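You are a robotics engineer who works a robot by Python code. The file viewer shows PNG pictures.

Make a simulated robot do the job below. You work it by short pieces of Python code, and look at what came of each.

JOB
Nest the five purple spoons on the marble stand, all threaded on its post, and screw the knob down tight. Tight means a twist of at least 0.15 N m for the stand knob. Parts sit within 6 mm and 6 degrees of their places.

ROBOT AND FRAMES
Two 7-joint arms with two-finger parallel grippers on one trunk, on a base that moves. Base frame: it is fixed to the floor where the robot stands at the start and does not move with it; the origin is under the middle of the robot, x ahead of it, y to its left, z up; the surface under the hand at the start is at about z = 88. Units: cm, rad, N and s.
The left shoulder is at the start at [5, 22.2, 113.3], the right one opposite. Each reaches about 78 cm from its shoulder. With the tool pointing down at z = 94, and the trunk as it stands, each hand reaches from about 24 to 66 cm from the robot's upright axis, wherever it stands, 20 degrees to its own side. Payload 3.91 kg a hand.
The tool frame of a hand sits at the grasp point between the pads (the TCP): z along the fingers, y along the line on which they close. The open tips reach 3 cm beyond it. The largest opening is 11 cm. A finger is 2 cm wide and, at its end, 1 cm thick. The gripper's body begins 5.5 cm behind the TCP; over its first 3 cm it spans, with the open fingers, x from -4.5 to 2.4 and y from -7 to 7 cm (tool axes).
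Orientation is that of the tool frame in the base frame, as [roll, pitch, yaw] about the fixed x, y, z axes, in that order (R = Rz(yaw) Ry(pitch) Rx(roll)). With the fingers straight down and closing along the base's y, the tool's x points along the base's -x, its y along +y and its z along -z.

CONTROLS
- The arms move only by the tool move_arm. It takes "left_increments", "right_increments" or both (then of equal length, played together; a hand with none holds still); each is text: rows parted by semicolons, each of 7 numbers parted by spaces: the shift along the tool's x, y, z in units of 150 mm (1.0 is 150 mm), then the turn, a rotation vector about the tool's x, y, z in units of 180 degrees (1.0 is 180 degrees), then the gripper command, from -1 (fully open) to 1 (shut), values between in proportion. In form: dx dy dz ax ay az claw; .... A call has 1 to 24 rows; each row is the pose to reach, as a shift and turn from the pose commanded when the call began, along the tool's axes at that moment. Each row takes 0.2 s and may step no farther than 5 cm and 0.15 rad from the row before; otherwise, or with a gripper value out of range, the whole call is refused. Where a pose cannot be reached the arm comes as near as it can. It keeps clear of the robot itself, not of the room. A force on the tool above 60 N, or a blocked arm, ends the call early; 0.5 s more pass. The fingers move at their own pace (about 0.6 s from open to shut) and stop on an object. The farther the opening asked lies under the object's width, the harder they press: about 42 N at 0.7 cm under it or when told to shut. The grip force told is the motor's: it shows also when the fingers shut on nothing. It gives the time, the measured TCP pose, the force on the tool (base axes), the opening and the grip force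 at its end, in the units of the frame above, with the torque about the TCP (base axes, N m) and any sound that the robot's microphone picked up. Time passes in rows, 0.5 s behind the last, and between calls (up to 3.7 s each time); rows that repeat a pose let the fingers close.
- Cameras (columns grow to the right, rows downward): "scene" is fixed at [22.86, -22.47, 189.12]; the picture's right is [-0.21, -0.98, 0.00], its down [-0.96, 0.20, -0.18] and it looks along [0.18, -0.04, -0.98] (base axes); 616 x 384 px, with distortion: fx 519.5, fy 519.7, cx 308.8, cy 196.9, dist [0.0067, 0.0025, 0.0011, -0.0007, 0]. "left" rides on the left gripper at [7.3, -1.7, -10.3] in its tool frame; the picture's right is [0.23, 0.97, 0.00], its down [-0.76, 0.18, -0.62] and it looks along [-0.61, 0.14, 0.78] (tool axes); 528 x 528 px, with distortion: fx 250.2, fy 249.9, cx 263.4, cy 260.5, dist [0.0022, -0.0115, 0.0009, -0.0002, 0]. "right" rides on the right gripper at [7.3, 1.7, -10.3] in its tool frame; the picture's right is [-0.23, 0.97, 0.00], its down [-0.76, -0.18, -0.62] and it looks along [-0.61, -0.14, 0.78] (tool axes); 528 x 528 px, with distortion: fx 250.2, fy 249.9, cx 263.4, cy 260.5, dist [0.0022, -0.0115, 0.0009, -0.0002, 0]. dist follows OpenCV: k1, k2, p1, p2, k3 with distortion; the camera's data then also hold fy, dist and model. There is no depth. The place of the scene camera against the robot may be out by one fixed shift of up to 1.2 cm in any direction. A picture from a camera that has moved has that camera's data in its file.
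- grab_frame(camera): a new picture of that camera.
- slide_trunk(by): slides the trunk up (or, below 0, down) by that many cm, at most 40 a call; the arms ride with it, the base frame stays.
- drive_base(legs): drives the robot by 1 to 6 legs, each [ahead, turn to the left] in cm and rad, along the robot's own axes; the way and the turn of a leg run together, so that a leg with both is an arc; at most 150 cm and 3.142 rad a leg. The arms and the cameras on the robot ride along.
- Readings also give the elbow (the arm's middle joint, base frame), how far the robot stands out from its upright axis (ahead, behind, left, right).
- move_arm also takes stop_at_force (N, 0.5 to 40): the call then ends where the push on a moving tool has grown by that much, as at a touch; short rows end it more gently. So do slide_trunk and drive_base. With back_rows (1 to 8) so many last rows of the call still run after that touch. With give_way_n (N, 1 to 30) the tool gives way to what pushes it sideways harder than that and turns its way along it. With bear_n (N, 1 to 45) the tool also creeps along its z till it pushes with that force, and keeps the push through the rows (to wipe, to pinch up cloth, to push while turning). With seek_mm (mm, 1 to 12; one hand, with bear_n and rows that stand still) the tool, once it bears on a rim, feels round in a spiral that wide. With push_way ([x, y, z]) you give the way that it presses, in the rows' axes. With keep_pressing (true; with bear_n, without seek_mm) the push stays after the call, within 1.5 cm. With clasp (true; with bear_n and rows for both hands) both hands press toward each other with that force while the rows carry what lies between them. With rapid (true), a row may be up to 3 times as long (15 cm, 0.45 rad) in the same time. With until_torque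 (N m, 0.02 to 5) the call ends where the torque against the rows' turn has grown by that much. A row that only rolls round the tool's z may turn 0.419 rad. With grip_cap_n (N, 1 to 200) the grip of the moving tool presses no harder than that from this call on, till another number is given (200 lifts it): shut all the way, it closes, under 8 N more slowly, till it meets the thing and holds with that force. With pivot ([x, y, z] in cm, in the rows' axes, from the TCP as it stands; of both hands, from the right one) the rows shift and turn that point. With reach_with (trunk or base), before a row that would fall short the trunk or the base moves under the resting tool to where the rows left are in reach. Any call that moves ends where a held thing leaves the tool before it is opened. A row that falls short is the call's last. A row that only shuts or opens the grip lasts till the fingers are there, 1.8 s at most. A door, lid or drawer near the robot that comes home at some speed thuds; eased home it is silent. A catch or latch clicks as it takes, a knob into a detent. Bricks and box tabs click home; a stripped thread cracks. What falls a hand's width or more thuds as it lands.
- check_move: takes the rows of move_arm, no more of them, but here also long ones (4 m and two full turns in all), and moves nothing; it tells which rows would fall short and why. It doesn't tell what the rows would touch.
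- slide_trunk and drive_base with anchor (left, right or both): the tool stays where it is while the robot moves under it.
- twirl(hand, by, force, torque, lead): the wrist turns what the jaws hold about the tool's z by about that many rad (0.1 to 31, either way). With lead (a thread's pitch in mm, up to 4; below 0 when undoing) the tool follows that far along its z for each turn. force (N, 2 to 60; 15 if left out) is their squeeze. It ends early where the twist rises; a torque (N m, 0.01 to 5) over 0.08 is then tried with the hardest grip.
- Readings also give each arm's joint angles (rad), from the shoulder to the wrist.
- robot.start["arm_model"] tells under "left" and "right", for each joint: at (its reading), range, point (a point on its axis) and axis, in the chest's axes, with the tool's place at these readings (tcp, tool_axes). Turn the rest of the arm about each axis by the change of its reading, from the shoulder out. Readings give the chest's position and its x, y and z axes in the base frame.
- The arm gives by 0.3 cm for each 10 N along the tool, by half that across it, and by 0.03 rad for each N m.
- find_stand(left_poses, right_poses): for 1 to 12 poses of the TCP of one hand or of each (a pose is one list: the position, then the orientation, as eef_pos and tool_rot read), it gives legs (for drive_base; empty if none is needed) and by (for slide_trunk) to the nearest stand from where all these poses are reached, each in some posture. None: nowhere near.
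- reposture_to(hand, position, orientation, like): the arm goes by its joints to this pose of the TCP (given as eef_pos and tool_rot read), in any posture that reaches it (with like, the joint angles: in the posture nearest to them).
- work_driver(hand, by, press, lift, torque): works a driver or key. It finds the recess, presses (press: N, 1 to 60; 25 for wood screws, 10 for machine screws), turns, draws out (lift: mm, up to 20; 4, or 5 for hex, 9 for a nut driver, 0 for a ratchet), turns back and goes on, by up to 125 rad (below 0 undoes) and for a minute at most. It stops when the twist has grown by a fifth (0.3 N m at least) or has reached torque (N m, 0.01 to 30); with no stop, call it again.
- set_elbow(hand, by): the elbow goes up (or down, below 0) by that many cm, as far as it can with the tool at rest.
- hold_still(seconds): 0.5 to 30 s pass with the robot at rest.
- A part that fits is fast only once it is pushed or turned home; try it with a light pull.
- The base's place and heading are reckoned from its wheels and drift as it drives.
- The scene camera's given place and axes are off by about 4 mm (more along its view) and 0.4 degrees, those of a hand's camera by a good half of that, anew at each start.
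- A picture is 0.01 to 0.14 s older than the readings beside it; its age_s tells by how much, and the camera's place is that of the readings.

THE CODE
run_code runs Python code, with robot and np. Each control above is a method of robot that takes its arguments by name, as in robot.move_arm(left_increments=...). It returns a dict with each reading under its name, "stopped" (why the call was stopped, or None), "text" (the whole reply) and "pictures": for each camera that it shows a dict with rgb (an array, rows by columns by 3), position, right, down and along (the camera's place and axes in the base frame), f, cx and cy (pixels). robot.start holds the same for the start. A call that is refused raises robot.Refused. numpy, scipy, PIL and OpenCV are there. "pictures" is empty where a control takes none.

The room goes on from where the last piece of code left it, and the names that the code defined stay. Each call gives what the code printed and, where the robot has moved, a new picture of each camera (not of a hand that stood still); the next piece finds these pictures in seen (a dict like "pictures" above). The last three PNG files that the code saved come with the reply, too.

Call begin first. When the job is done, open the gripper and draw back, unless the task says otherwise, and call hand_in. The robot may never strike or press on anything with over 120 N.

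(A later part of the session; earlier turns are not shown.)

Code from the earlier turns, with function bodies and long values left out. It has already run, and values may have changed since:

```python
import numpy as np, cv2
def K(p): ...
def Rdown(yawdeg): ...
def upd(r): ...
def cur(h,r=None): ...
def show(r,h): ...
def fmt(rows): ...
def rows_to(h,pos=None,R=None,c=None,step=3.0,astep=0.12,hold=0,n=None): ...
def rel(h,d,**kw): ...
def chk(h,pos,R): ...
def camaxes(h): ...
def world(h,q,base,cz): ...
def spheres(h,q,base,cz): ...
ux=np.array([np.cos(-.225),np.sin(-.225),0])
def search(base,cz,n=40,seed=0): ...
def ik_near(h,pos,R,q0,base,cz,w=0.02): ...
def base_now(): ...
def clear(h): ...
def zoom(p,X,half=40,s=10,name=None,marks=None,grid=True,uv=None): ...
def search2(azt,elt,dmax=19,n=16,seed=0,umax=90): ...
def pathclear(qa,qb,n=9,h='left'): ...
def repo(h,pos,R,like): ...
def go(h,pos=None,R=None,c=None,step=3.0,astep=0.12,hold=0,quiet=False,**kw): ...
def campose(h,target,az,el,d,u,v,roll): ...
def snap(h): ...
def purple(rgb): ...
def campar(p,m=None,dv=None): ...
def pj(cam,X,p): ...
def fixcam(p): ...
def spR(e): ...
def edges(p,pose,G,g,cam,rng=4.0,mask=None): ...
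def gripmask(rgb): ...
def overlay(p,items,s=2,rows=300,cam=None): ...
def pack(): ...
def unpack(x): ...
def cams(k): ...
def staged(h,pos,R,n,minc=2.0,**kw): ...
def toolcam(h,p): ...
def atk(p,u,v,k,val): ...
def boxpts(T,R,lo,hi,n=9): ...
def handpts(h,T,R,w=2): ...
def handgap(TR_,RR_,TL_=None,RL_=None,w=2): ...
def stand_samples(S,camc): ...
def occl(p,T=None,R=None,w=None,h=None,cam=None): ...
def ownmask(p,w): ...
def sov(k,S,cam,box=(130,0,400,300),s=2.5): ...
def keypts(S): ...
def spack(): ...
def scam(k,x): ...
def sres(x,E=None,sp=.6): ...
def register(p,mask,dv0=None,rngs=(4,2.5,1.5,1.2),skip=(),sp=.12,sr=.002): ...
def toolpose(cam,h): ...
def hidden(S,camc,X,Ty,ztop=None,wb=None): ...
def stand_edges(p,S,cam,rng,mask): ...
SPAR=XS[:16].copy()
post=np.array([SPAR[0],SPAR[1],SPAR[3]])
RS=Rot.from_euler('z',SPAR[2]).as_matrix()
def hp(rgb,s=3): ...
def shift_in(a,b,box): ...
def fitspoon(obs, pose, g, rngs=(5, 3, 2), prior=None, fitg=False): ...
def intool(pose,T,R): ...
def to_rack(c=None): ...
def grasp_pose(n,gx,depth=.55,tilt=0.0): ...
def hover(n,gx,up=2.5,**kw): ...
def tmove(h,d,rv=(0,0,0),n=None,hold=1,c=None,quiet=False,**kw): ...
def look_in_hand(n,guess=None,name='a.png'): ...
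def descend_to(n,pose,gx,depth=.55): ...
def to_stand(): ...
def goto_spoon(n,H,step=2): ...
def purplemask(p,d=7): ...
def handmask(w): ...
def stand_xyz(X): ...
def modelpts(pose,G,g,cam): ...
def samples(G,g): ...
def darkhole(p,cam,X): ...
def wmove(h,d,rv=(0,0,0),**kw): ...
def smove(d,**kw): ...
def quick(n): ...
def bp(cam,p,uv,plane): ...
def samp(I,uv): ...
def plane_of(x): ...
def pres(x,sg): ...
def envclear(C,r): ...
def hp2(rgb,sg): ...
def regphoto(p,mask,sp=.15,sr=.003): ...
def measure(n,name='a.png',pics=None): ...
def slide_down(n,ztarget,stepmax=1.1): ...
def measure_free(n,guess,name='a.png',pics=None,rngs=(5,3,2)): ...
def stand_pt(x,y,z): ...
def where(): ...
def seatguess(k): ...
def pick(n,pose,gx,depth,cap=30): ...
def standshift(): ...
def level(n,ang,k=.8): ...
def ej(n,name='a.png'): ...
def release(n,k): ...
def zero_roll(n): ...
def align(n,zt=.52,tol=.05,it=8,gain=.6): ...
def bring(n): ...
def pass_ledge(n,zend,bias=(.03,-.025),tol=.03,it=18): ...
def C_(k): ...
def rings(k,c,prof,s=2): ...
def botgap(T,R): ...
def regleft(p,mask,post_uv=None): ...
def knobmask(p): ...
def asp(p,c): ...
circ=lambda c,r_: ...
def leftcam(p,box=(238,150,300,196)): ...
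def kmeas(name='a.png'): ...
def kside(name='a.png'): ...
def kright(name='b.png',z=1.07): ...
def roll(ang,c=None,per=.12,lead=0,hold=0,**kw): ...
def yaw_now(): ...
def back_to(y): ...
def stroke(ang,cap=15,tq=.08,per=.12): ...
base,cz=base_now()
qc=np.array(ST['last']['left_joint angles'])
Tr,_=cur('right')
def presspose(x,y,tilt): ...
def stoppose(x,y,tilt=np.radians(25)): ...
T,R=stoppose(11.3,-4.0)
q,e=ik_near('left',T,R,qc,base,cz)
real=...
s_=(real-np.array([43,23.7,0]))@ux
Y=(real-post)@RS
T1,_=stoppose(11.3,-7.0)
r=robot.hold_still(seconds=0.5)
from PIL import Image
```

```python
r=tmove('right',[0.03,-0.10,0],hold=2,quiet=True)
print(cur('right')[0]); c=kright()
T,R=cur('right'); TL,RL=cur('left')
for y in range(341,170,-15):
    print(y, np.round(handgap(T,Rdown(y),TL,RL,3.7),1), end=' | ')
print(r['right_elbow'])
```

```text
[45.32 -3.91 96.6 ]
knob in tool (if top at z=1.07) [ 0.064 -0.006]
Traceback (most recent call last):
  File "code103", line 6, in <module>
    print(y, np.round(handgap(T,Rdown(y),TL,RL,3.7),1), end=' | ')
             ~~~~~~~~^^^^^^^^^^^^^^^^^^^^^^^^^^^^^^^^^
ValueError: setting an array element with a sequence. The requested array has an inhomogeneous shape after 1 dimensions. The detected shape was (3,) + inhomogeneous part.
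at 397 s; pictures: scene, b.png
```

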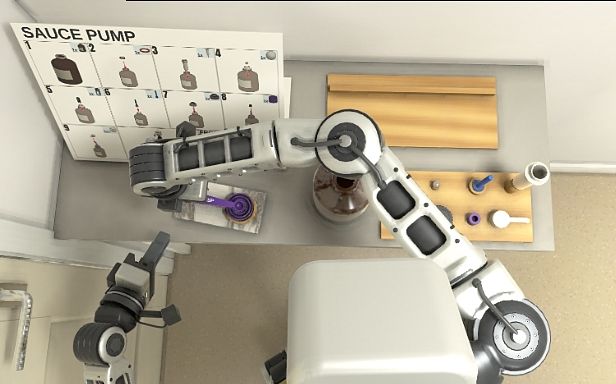

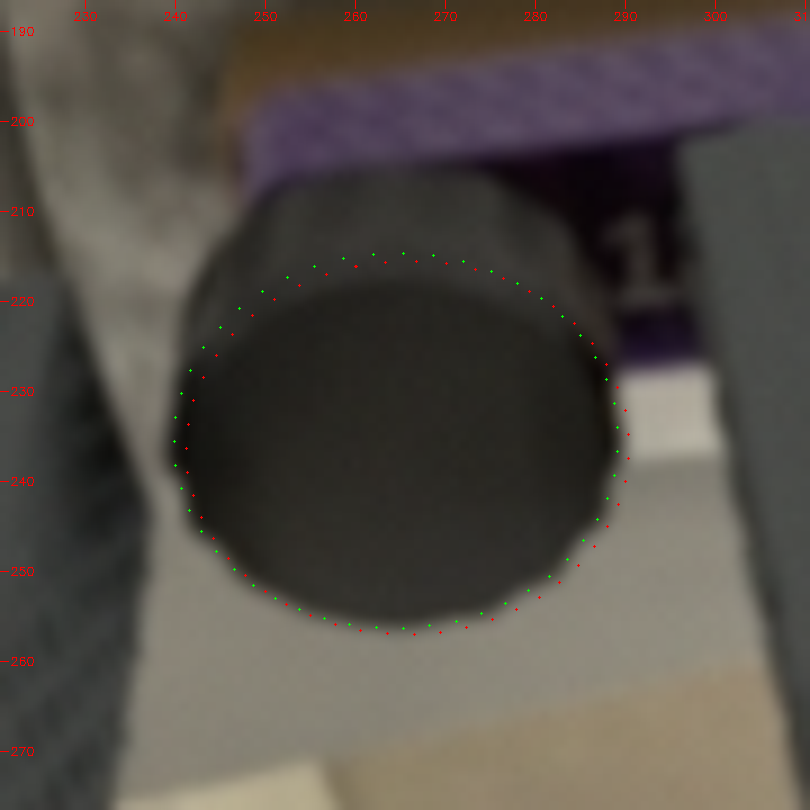

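```python
for y in range(341,170,-15):
    print(y, handgap(T,Rdown(y),TL,RL,3.7))
print(r['right_elbow'], r['right_joint angles'])
```

```text
341 (np.float64(5.2), array([45.4, -0.1, 95. ]), array([40.5,  2. , 95.3]))
326 (np.float64(6.1), array([45.7, -1.2, 95. ]), array([40.5,  2. , 95.3]))
311 (np.float64(5.8), array([42.7, -4.6, 95. ]), array([39.2,  0. , 95.1]))
296 (np.float64(5.0), array([41.5, -4.4, 95. ]), array([39.2,  0. , 95.1]))
281 (np.float64(4.1), array([41.5, -3.4, 95. ]), array([39.2,  0. , 95.1]))
266 (np.float64(3.6), array([41.8, -2.5, 95. ]), array([39.2,  0. , 95.1]))
251 (np.float64(3.4), array([42.3, -1.6, 95. ]), array([39.4,  0.3, 95.1]))
236 (np.float64(3.6), array([43. , -0.9, 95. ]), array([39.9,  1. , 95.2]))
221 (np.float64(3.4), array([42. , -1.9, 95. ]), array([39.2,  0. , 95.1]))
206 (np.float64(3.5), array([42.6, -1.2, 95. ]), array([39.6,  0.7, 95.1]))
191 (np.float64(3.8), array([43.4, -0.6, 95. ]), array([40.3,  1.6, 95.2]))
176 (np.float64(4.3), array([ 35.8,   0.5, 106.4]), array([ 34.1,   1.9, 102.8]))
[40.33, -31.8, 122.1] [1.592, -0.031, -1.841, 1.126, 1.71, -1.337, -1.353]
at 397 s; pictures: none, as the robot has not moved
```

```python
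r=stroke(2.1,cap=15,tq=.08,per=.1)
print(r['text'])
_=kside()
```

```text
gripped w 2.72 gf 12.3 T [-0.05, 0.0, 0.05] F [1.6, 0.0, 0.1]
turned 120 deg T [-0.02, 0.01, 0.04] F [0.4, 0.1, 0.9] elbow [39.83, -31.46, 123.49] None
clock: 403.1
left_eef_pos: [36.91, 3.03, 94.96]
left_tool_rot: [-2.105, 0.078, -2.172]
left_wrist_force: [-0.2, 0.1, -0.9]
left_torque: [-0.01, 0.05, -0.03]
left_grip_width: 0.38
left_grasp_force: 0.1
left_joint angles: [-0.035, 0.501, -0.133, 2.1, 1.037, -1.019, 0.925]
left_elbow: [-4.38, 11.98, 95.5]
right_eef_pos: [45.37, -3.87, 96.55]
right_tool_rot: [-3.14, 0.002, -2.428]
right_wrist_force: [0.4, 0.1, 0.9]
right_torque: [-0.02, 0.01, 0.04]
right_grip_width: 2.72
right_grasp_force: 12.2
right_joint angles: [1.644, -0.052, -1.939, 1.122, 1.805, -1.272, 0.735]
right_elbow: [39.83, -31.46, 123.49]
right joints allow a turn about the tool's z of: [2.269, -3.665]
trunk travel left (down, up): [-46.1, 2.1]
robot x, y, heading: [1.15, -24.52, 0.322]
stands out: [53.1, 29.3, 43.0, 29.3]
chest position: [1.2, -24.31, 122.11]
chest axes: [[0.9483, 0.3175, 0.0], [-0.3175, 0.9483, 0.0001], [0.0001, 0.0, 1.0]]
L [-1.02  2.31] 0.95 sheet [-0.24  0.16]
zoom a.png x0,y0,s 163 108 12
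at 403 s; pictures: scene, right, a.png
```

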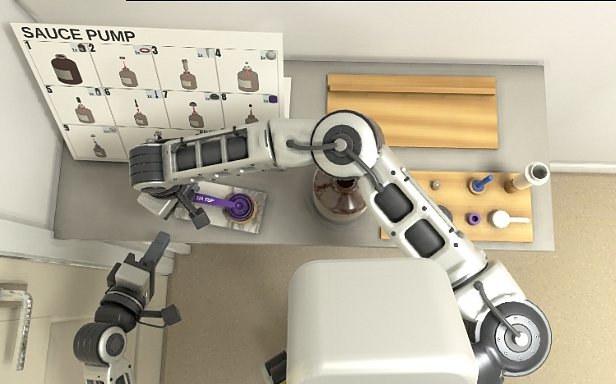

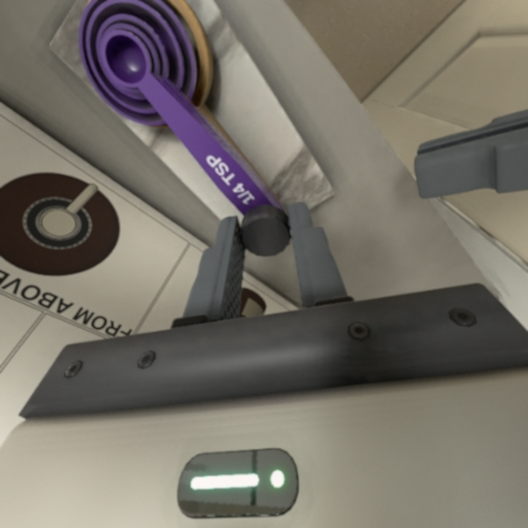

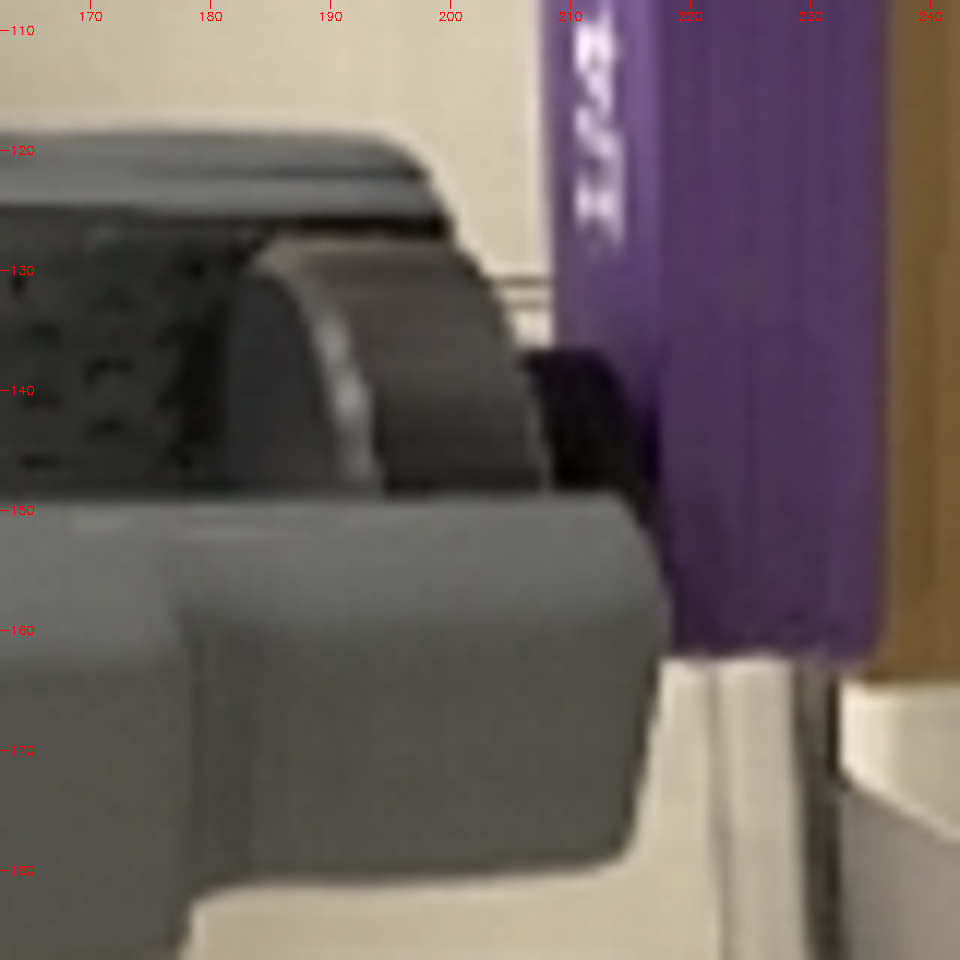

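```python
r=back_to(341); print(r['right_eef_pos'],r['right_elbow'],r['right_joint angles'])
c=kright(); _=kside()
```

```text
[45.32, -3.86, 96.56] [40.25, -31.66, 122.04] [1.588, -0.031, -1.847, 1.122, 1.71, -1.328, -1.354]
knob in tool (if top at z=1.07) [0.081 0.066]
L [0.04 1.75] 0.96 sheet [ 0.63 -0.16]
zoom a.png x0,y0,s 164 108 12
at 407 s; pictures: scene, right, b.png, a.png
```

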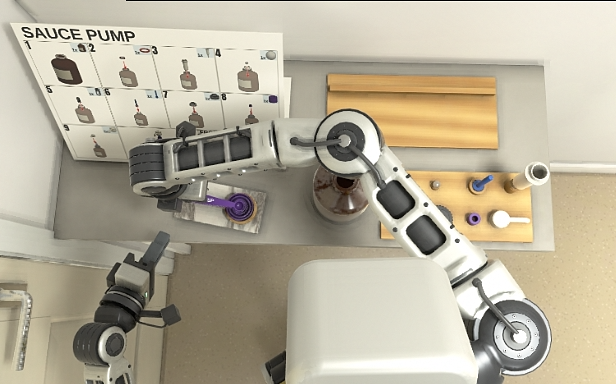

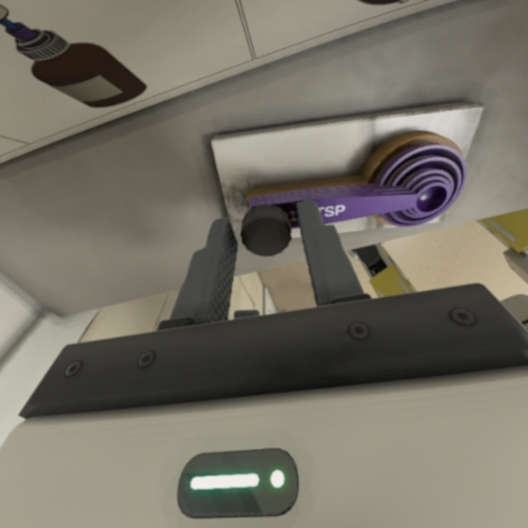

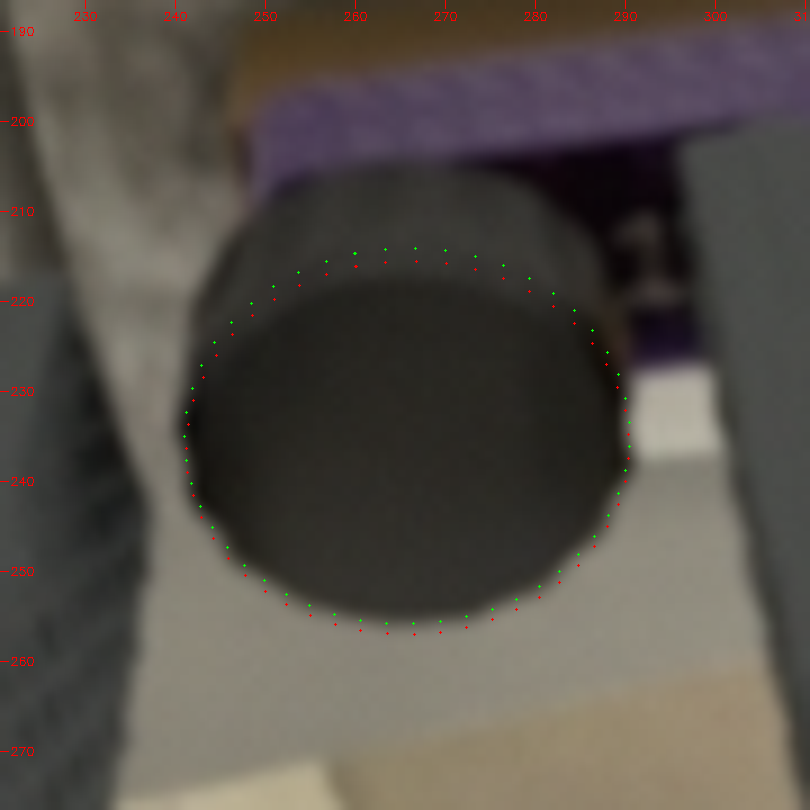

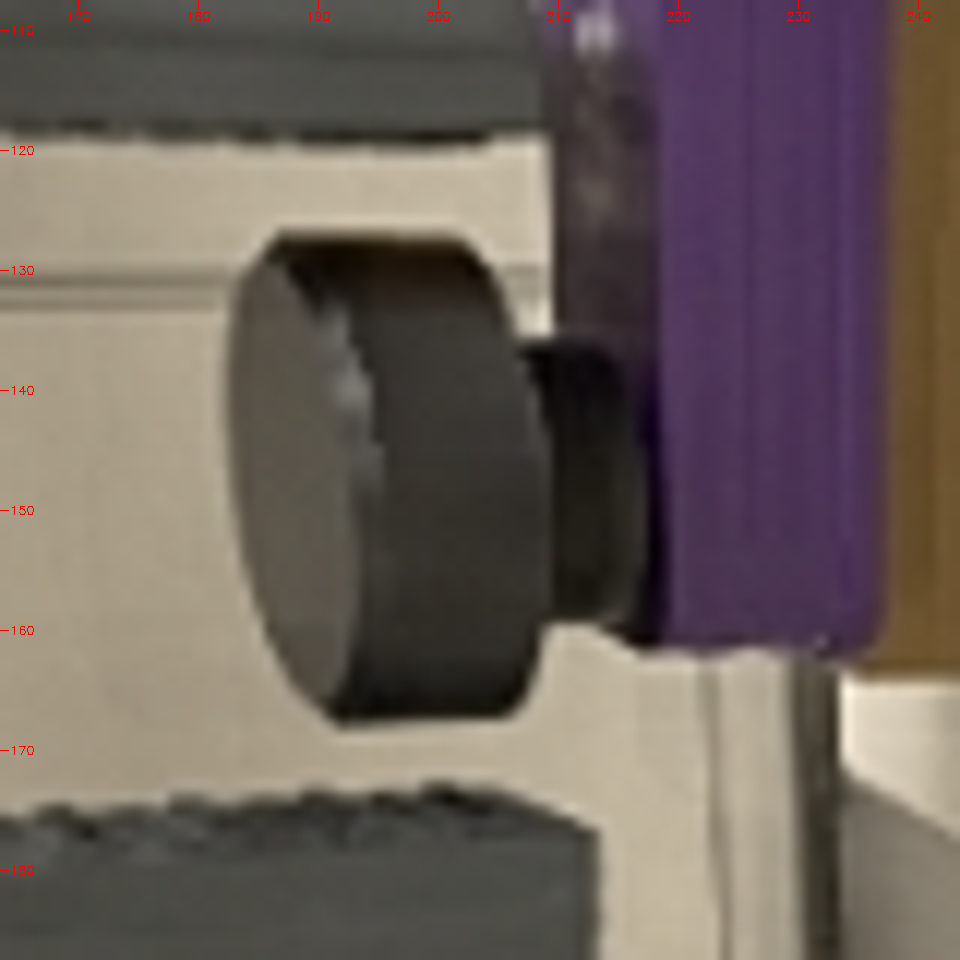

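```python
r=stroke(2.1,cap=15,tq=.08,per=.1)
print(r['right_eef_pos'], r['right_joint angles'])
_=kside()
```

```text
gripped w 2.71 gf 12.6 T [0.0, 0.02, -0.03] F [0.9, 0.9, -0.2]
turned 121 deg T [-0.01, -0.03, 0.03] F [0.4, -0.6, -0.6] elbow [40.23, -30.94, 123.52] None
[45.44, -3.87, 96.48] [1.648, -0.049, -1.937, 1.129, 1.803, -1.274, 0.749]
L [-0.3   0.85] 0.95 sheet [-0.01 -0.12]
zoom a.png x0,y0,s 164 107 12
at 413 s; pictures: scene, right, a.png
```

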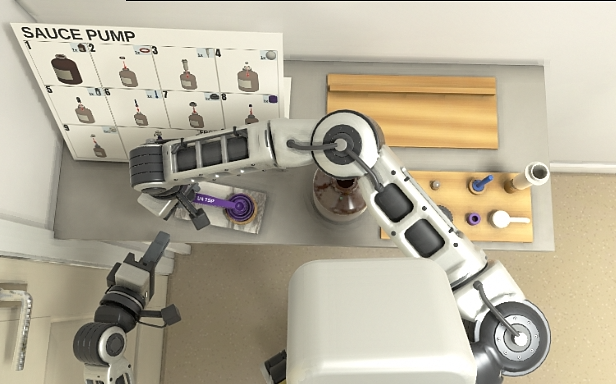

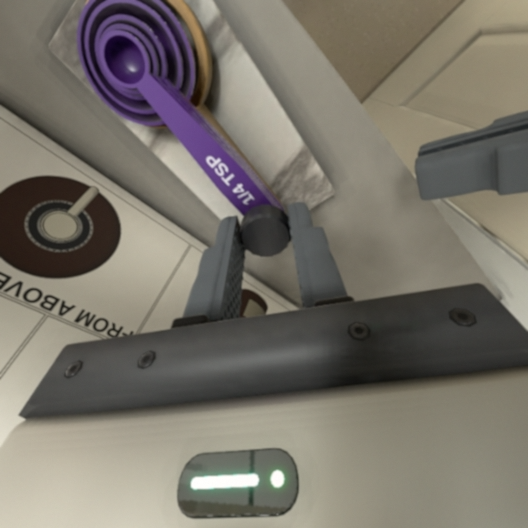

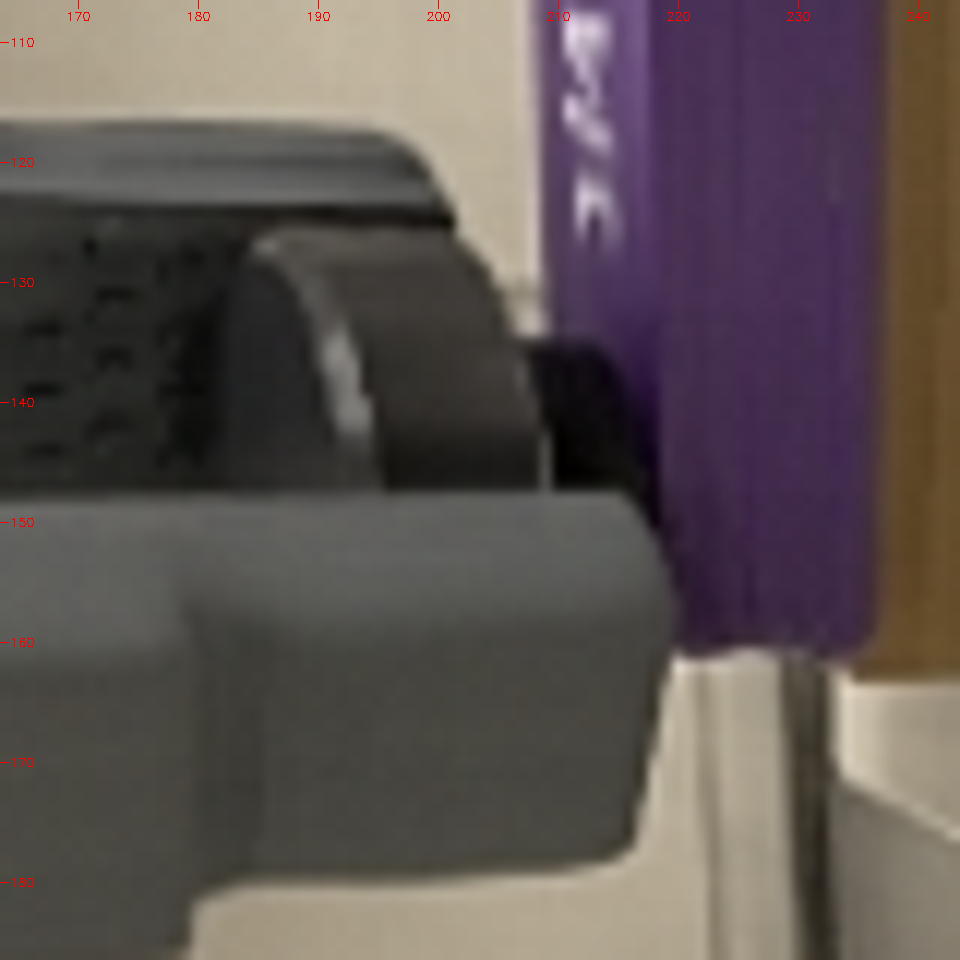

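```python
r=back_to(341); print(r['right_eef_pos'],r['right_elbow'],r['right_joint angles'])
c=kright(); _=kside()
```

```text
[45.26, -3.9, 96.5] [40.21, -31.54, 122.14] [1.585, -0.035, -1.845, 1.119, 1.707, -1.337, -1.358]
knob in tool (if top at z=1.07) [0.048 0.07 ]
L [-0.43  1.16] 0.96 sheet [-0.   0.3]
zoom a.png x0,y0,s 164 107 12
at 416 s; pictures: scene, right, b.png, a.png
```

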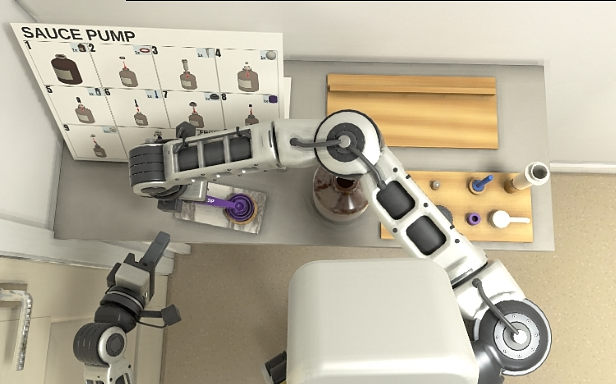

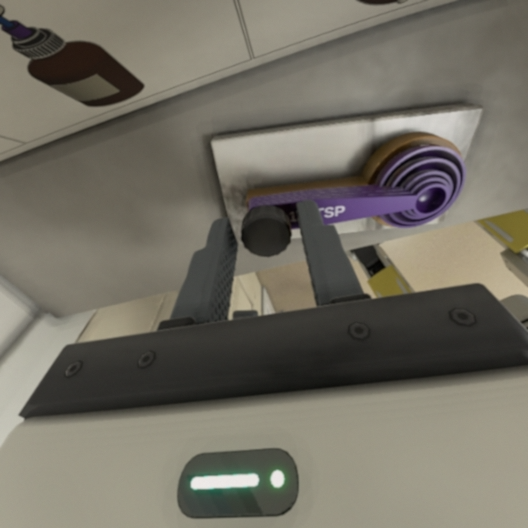

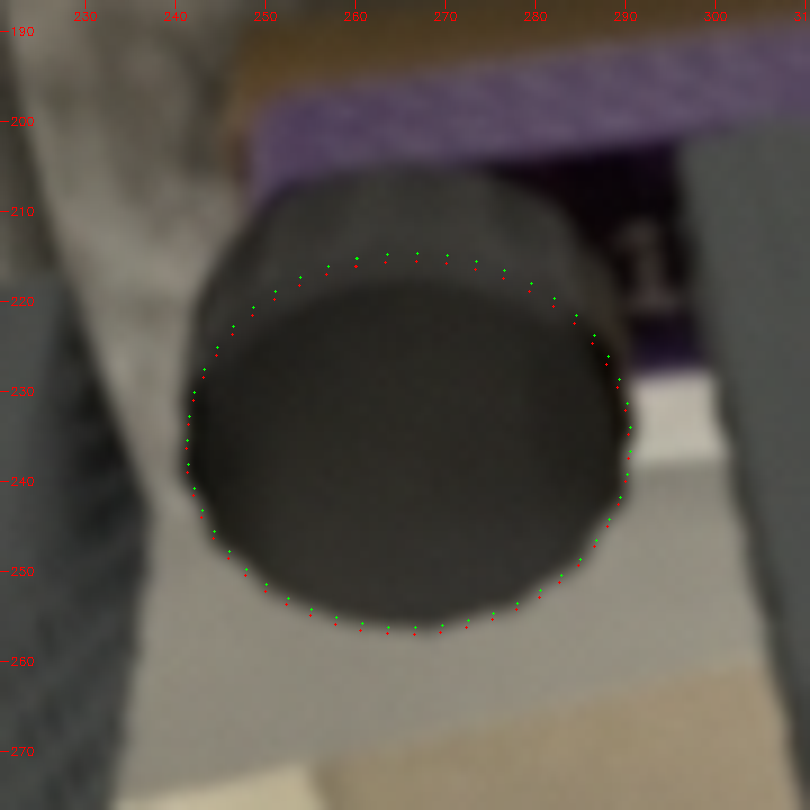

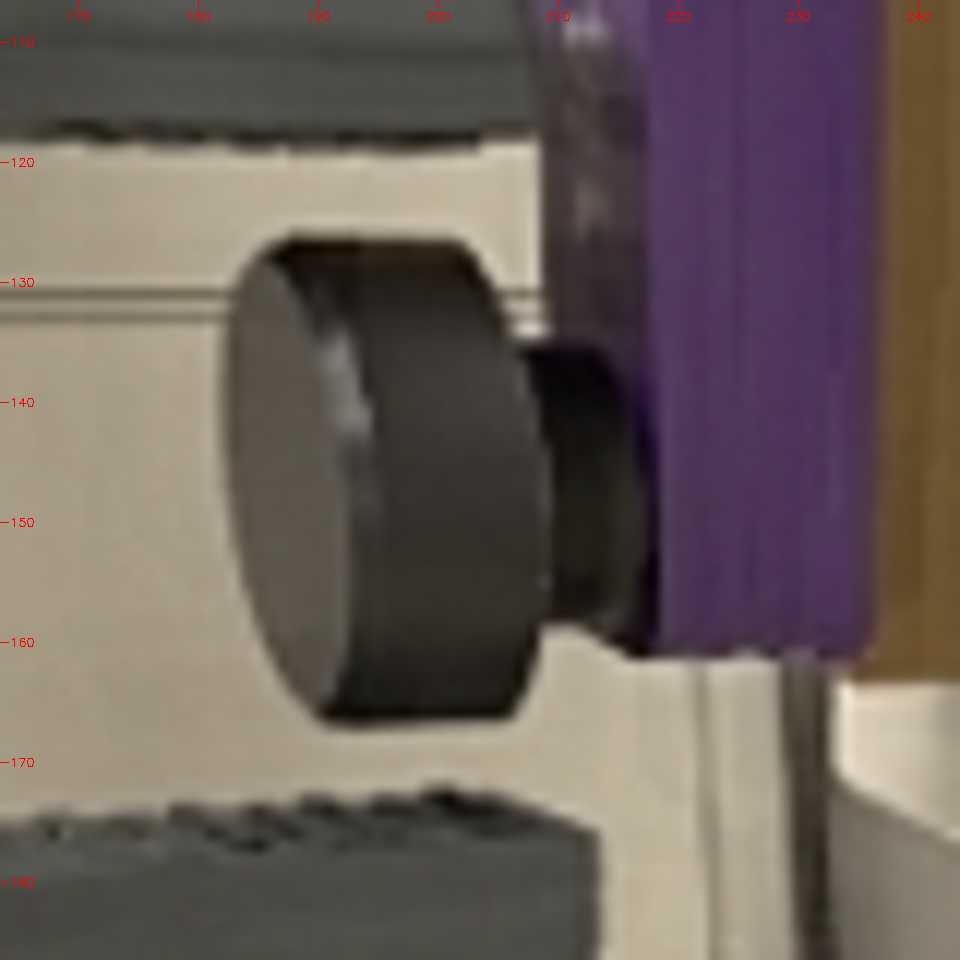

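```python
r=stroke(1.9,cap=15,tq=.08,per=.08)
print(r['text'])
_=kside()
```

```text
gripped w 2.73 gf 12.9 T [0.0, 0.0, -0.03] F [-0.9, 0.3, -0.1]
turned 109 deg T [0.12, 0.02, 0.01] F [-0.3, -1.1, -0.4] elbow [40.06, -30.85, 123.07] None
clock: 424.0
left_eef_pos: [36.93, 3.04, 94.98]
left_tool_rot: [-2.107, 0.077, -2.172]
left_wrist_force: [0.4, -0.2, -0.5]
left_torque: [0.02, 0.01, 0.0]
left_grip_width: 0.38
left_grasp_force: 0.1
left_joint angles: [-0.037, 0.503, -0.134, 2.096, 1.037, -1.016, 0.922]
left_elbow: [-4.49, 12.27, 96.05]
right_eef_pos: [45.31, -3.88, 96.48]
right_tool_rot: [-3.141, -0.004, -2.229]
right_wrist_force: [-0.3, -1.1, -0.4]
right_torque: [0.12, 0.02, 0.01]
right_grip_width: 2.72
right_grasp_force: 12.2
right_joint angles: [1.627, -0.047, -1.918, 1.119, 1.782, -1.286, 0.538]
right_elbow: [40.06, -30.85, 123.07]
right joints allow a turn about the tool's z of: [2.618, -3.491]
trunk travel left (down, up): [-46.1, 2.1]
robot x, y, heading: [1.14, -24.51, 0.322]
stands out: [53.4, 29.3, 43.0, 29.3]
chest position: [1.18, -24.16, 122.2]
chest axes: [[0.9483, 0.3175, -0.0003], [-0.3175, 0.9483, 0.0], [0.0003, 0.0001, 1.0]]
L [-0.58  1.87] 0.94 sheet [-0.06 -0.05]
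zoom a.png x0,y0,s 164 108 12
at 424 s; pictures: scene, right, a.png
```

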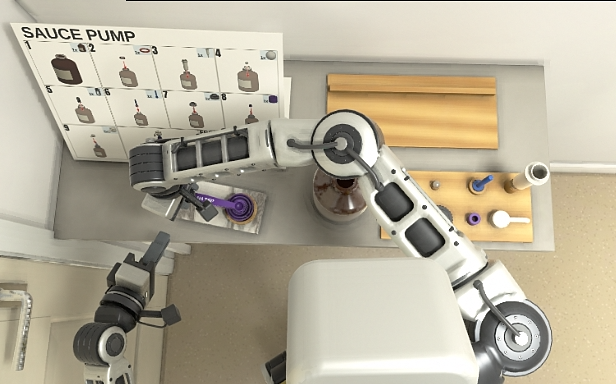

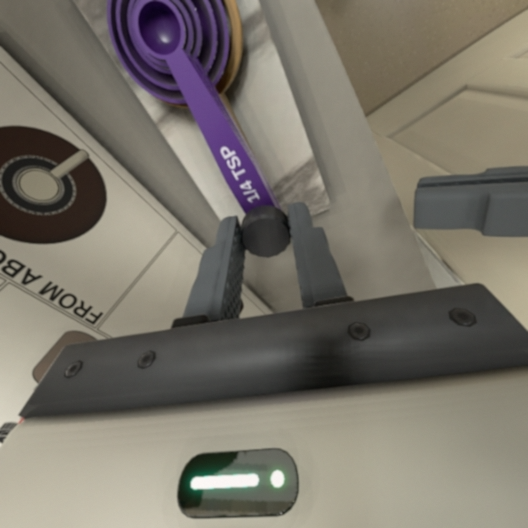

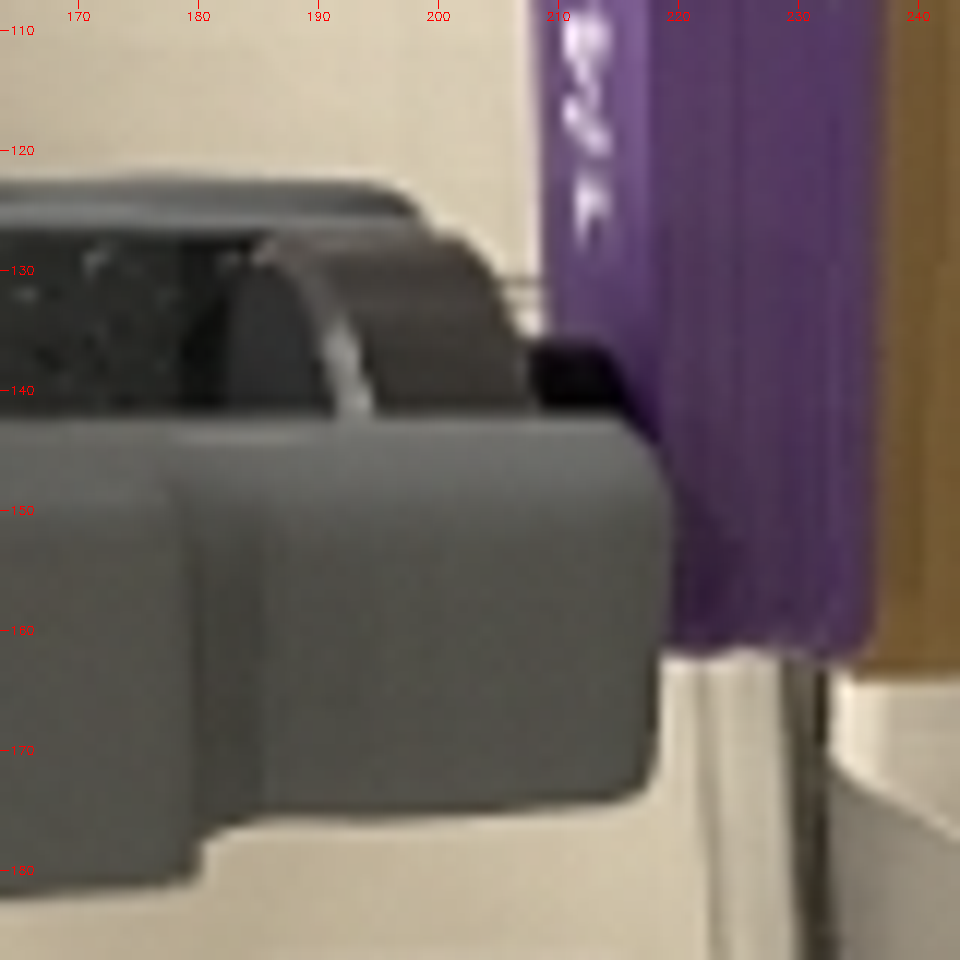

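```python
r=back_to(341); print(r['right_eef_pos'],r['right_elbow'],r['right_joint angles'])
c=kright(); _=kside()
```

```text
[45.49, -3.89, 96.48] [40.25, -31.56, 121.99] [1.587, -0.033, -1.843, 1.119, 1.707, -1.335, -1.36]
knob in tool (if top at z=1.07) [0.082 0.027]
L [-0.82  2.08] 0.95 sheet [-0.16  0.4 ]
zoom a.png x0,y0,s 163 108 12
at 428 s; pictures: scene, right, b.png, a.png
```

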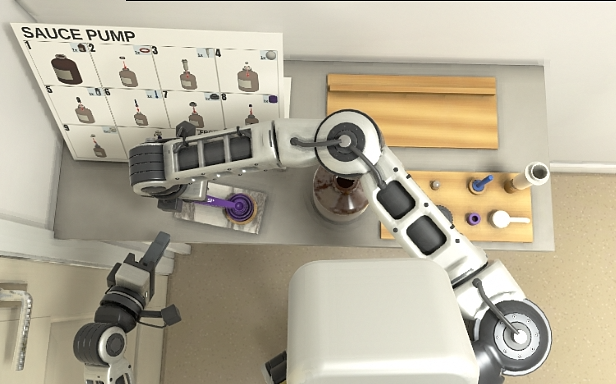

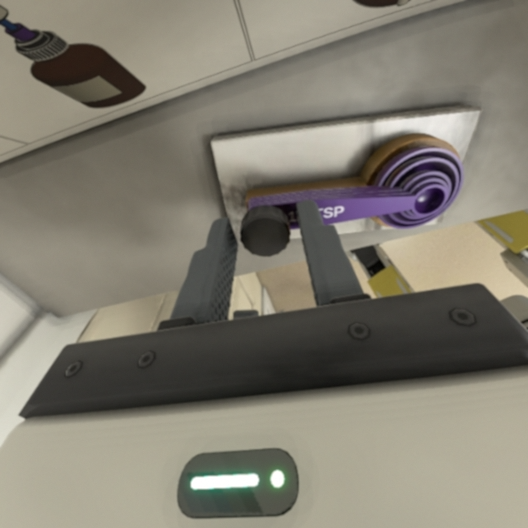

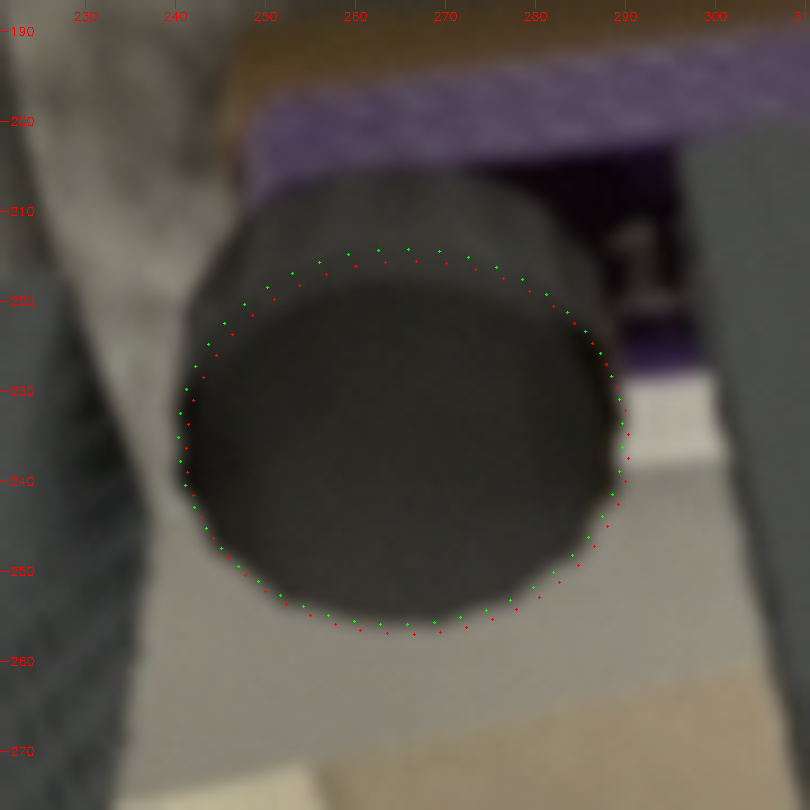

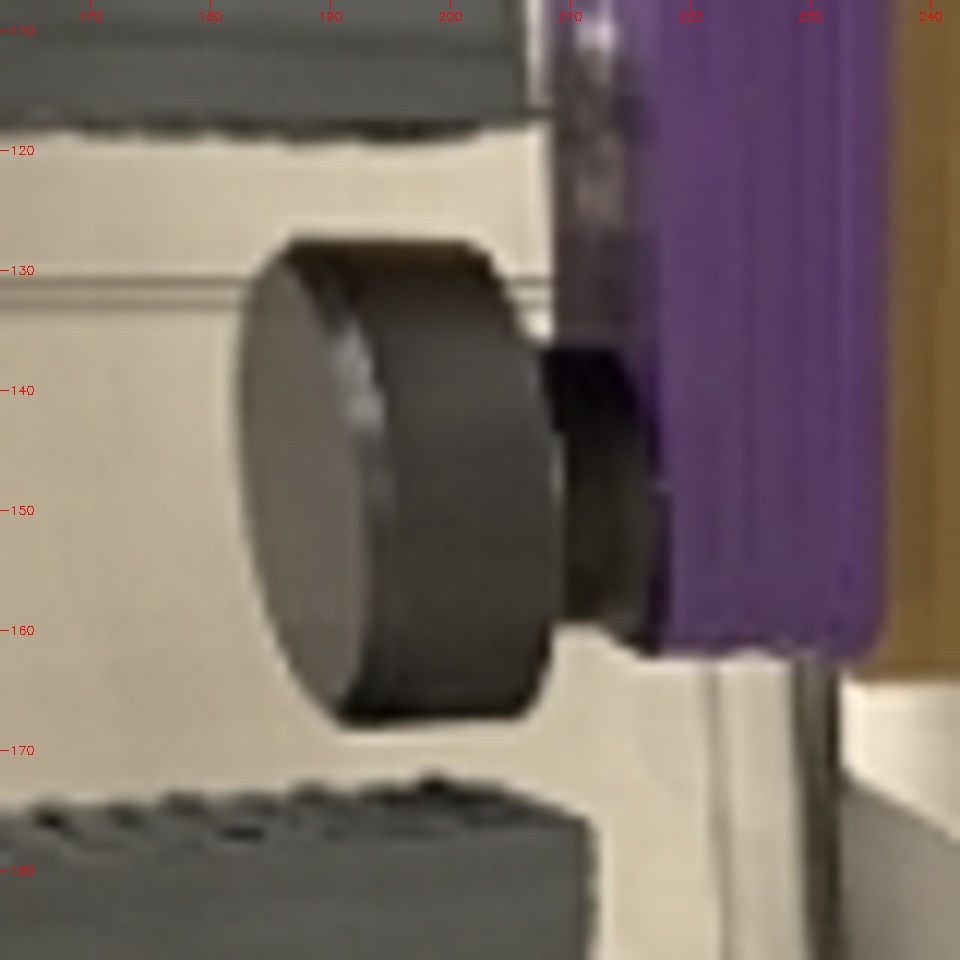

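```python
r=stroke(1.68,cap=15,tq=.08,per=.07)
print(r['text'])
_=kside()
```

```text
gripped w 2.73 gf 12.1 T [0.01, 0.01, 0.01] F [-0.3, -0.7, -0.1]
turned 96 deg T [-0.08, 0.03, 0.02] F [-0.3, -1.8, 2.7] elbow [39.85, -30.99, 122.98] None
clock: 435.1
left_eef_pos: [36.95, 3.1, 94.86]
left_tool_rot: [-2.107, 0.078, -2.172]
left_wrist_force: [-0.1, -0.5, 0.2]
left_torque: [-0.02, 0.02, 0.0]
left_grip_width: 0.38
left_grasp_force: 0.0
left_joint angles: [-0.037, 0.503, -0.134, 2.096, 1.037, -1.016, 0.922]
left_elbow: [-4.67, 12.13, 96.05]
right_eef_pos: [45.29, -3.9, 96.53]
right_tool_rot: [-3.136, -0.003, -2.009]
right_wrist_force: [-0.3, -1.8, 2.7]
right_torque: [-0.08, 0.03, 0.02]
right_grip_width: 2.73
right_grasp_force: 11.9
right_joint angles: [1.627, -0.049, -1.915, 1.121, 1.773, -1.292, 0.321]
right_elbow: [39.85, -30.99, 122.98]
right joints allow a turn about the tool's z of: [2.967, -3.316]
trunk travel left (down, up): [-46.1, 2.1]
robot x, y, heading: [1.15, -24.52, 0.322]
stands out: [53.9, 29.3, 43.0, 29.3]
chest position: [1.14, -24.2, 122.22]
chest axes: [[0.9483, 0.3174, 0.0003], [-0.3174, 0.9483, 0.0002], [-0.0002, -0.0003, 1.0]]
L [0.63 1.7 ] 0.94 sheet [ 0.73 -0.29]
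zoom a.png x0,y0,s 165 108 12
at 435 s; pictures: scene, right, a.png
```

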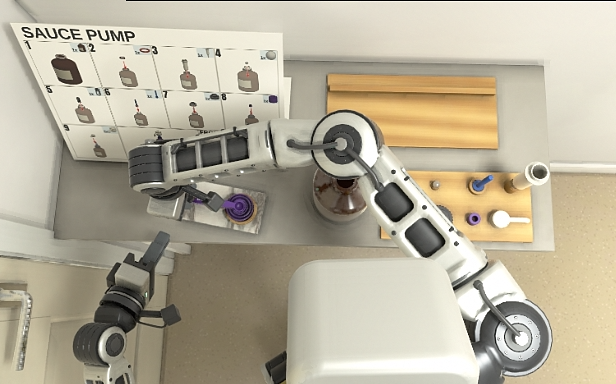

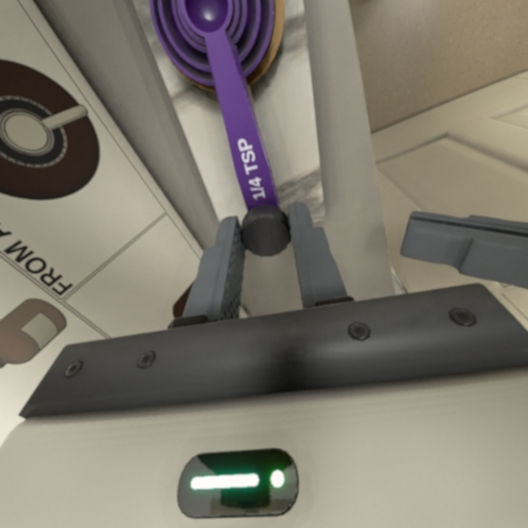

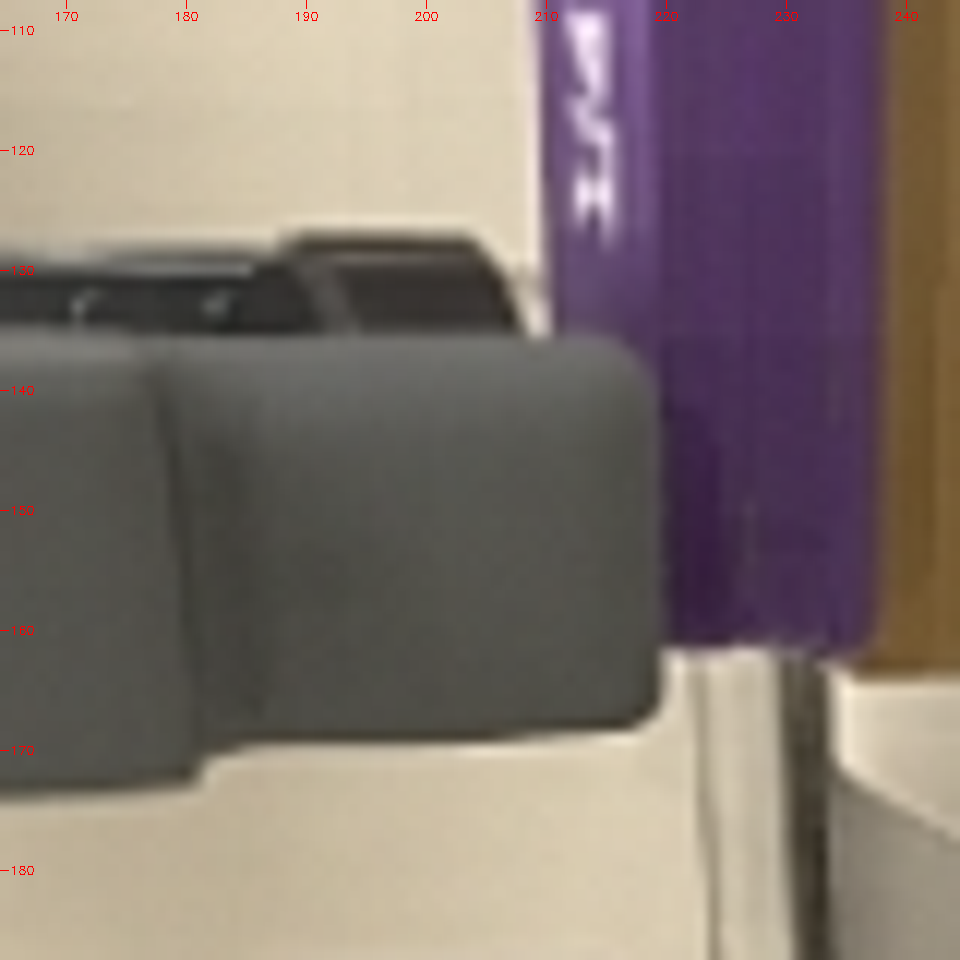

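```python
y0=yaw_now(); r=roll(0.8,per=.06,lead=.1,until_torque=.08); print(y0-yaw_now(), r['stopped'], r['right_torque'], r['right_wrist_force'], r['right_elbow'])
if not r['stopped']:
    r=back_to(341); print(r['right_eef_pos'],r['right_elbow'],r['right_joint angles'])
    c=kright()
_=kside()
```

```text
45.72203205143967 None [-0.02, 0.02, 0.04] [0.1, 0.0, -0.1] [39.89, -30.65, 123.88]
[45.5, -3.88, 96.4] [40.35, -31.47, 122.18] [1.578, -0.033, -1.838, 1.117, 1.698, -1.335, -1.356]
knob in tool (if top at z=1.07) [-0.055  0.043]
L [-0.66  2.26] 0.95 sheet [-0.36  0.42]
zoom a.png x0,y0,s 163 108 12
at 442 s; pictures: scene, right, b.png, a.png
```

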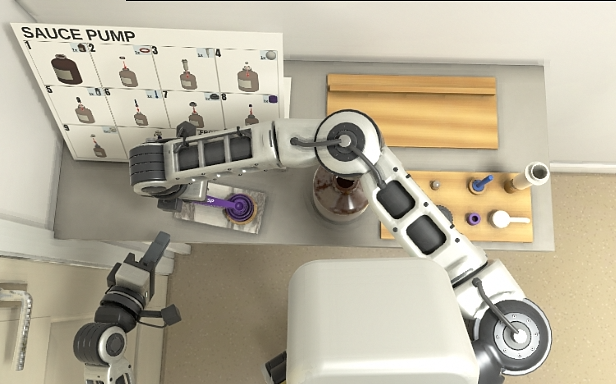

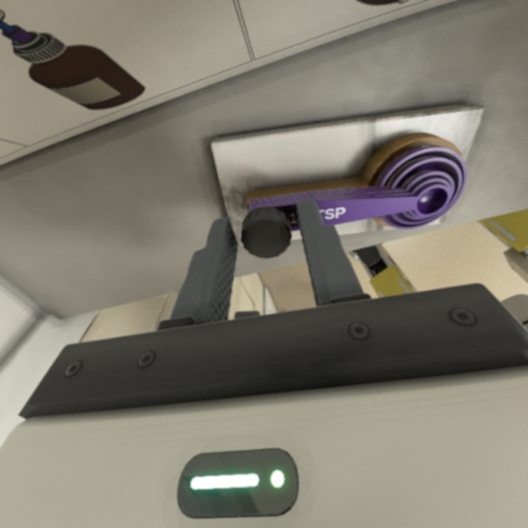

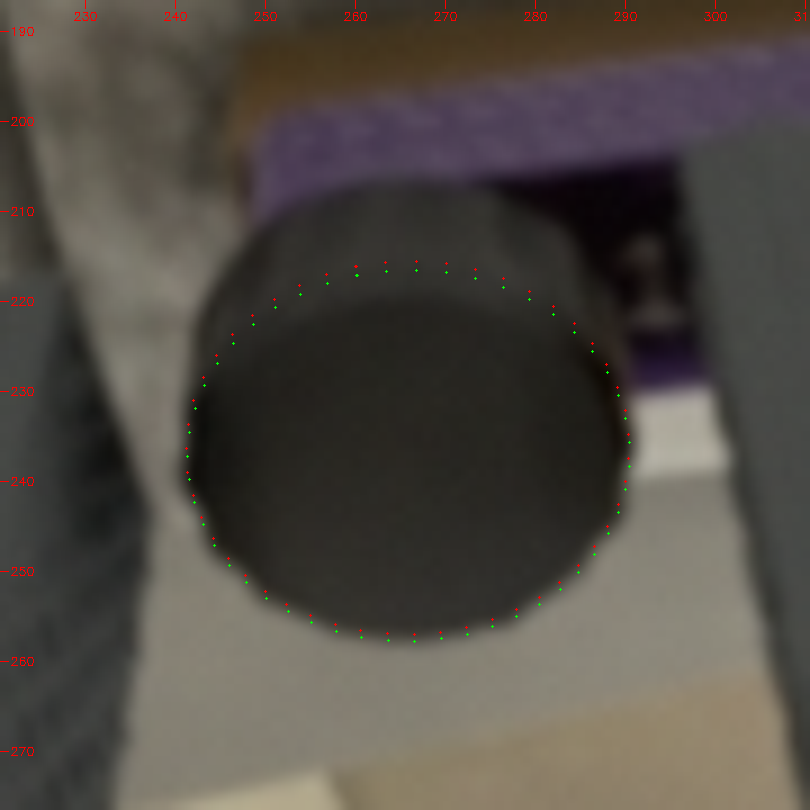

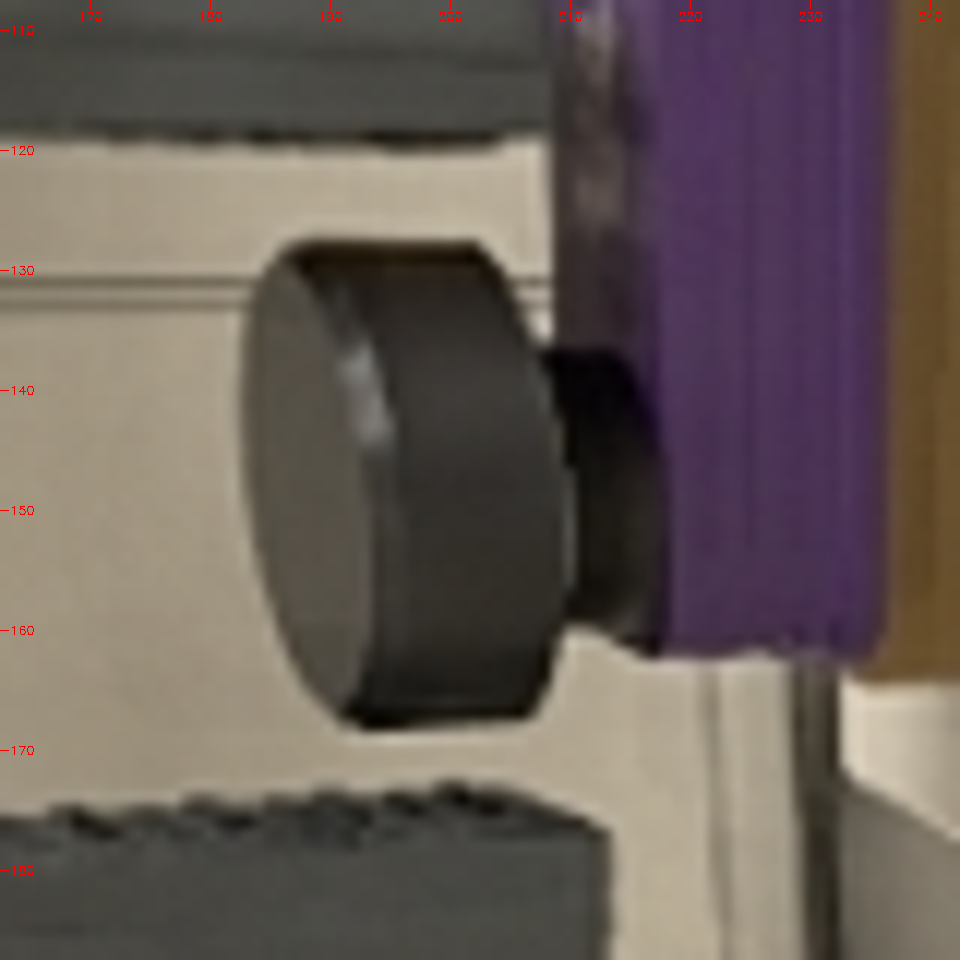

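```python
r=tmove('right',[-0.04,0,-0.1],hold=1,quiet=True)
r=stroke(1.68,cap=15,tq=.08,per=.07)
print(r['text'])
_=kside()
```

```text
gripped w 2.68 gf 13.0 T [-0.02, -0.01, 0.0] F [0.2, -0.4, 0.0]
turned 96 deg T [-0.01, 0.02, 0.06] F [0.1, 0.4, 0.3] elbow [39.97, -31.35, 123.0] None
clock: 449.9
left_eef_pos: [36.88, 3.08, 94.86]
left_tool_rot: [-2.107, 0.077, -2.172]
left_wrist_force: [0.1, 0.3, -0.8]
left_torque: [0.0, -0.01, -0.01]
left_grip_width: 0.38
left_grasp_force: 0.0
left_joint angles: [-0.03, 0.504, -0.131, 2.11, 1.035, -1.03, 0.937]
left_elbow: [-4.41, 12.28, 95.56]
right_eef_pos: [45.52, -3.79, 96.56]
right_tool_rot: [3.141, -0.002, -2.015]
right_wrist_force: [0.1, 0.4, 0.3]
right_torque: [-0.01, 0.02, 0.06]
right_grip_width: 2.68
right_grasp_force: 12.4
right_joint angles: [1.639, -0.045, -1.911, 1.122, 1.787, -1.295, 0.323]
right_elbow: [39.97, -31.35, 123.0]
right joints allow a turn about the tool's z of: [2.967, -3.316]
trunk travel left (down, up): [-46.1, 2.1]
robot x, y, heading: [1.15, -24.51, 0.322]
stands out: [54.0, 29.3, 43.1, 29.3]
chest position: [1.18, -24.14, 121.71]
chest axes: [[0.9483, 0.3175, 0.0], [-0.3175, 0.9483, 0.0], [0.0, 0.0, 1.0]]
L [-0.63  1.78] 0.93 sheet [-0.07  0.06]
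zoom a.png x0,y0,s 164 108 12
at 450 s; pictures: scene, right, a.png
```

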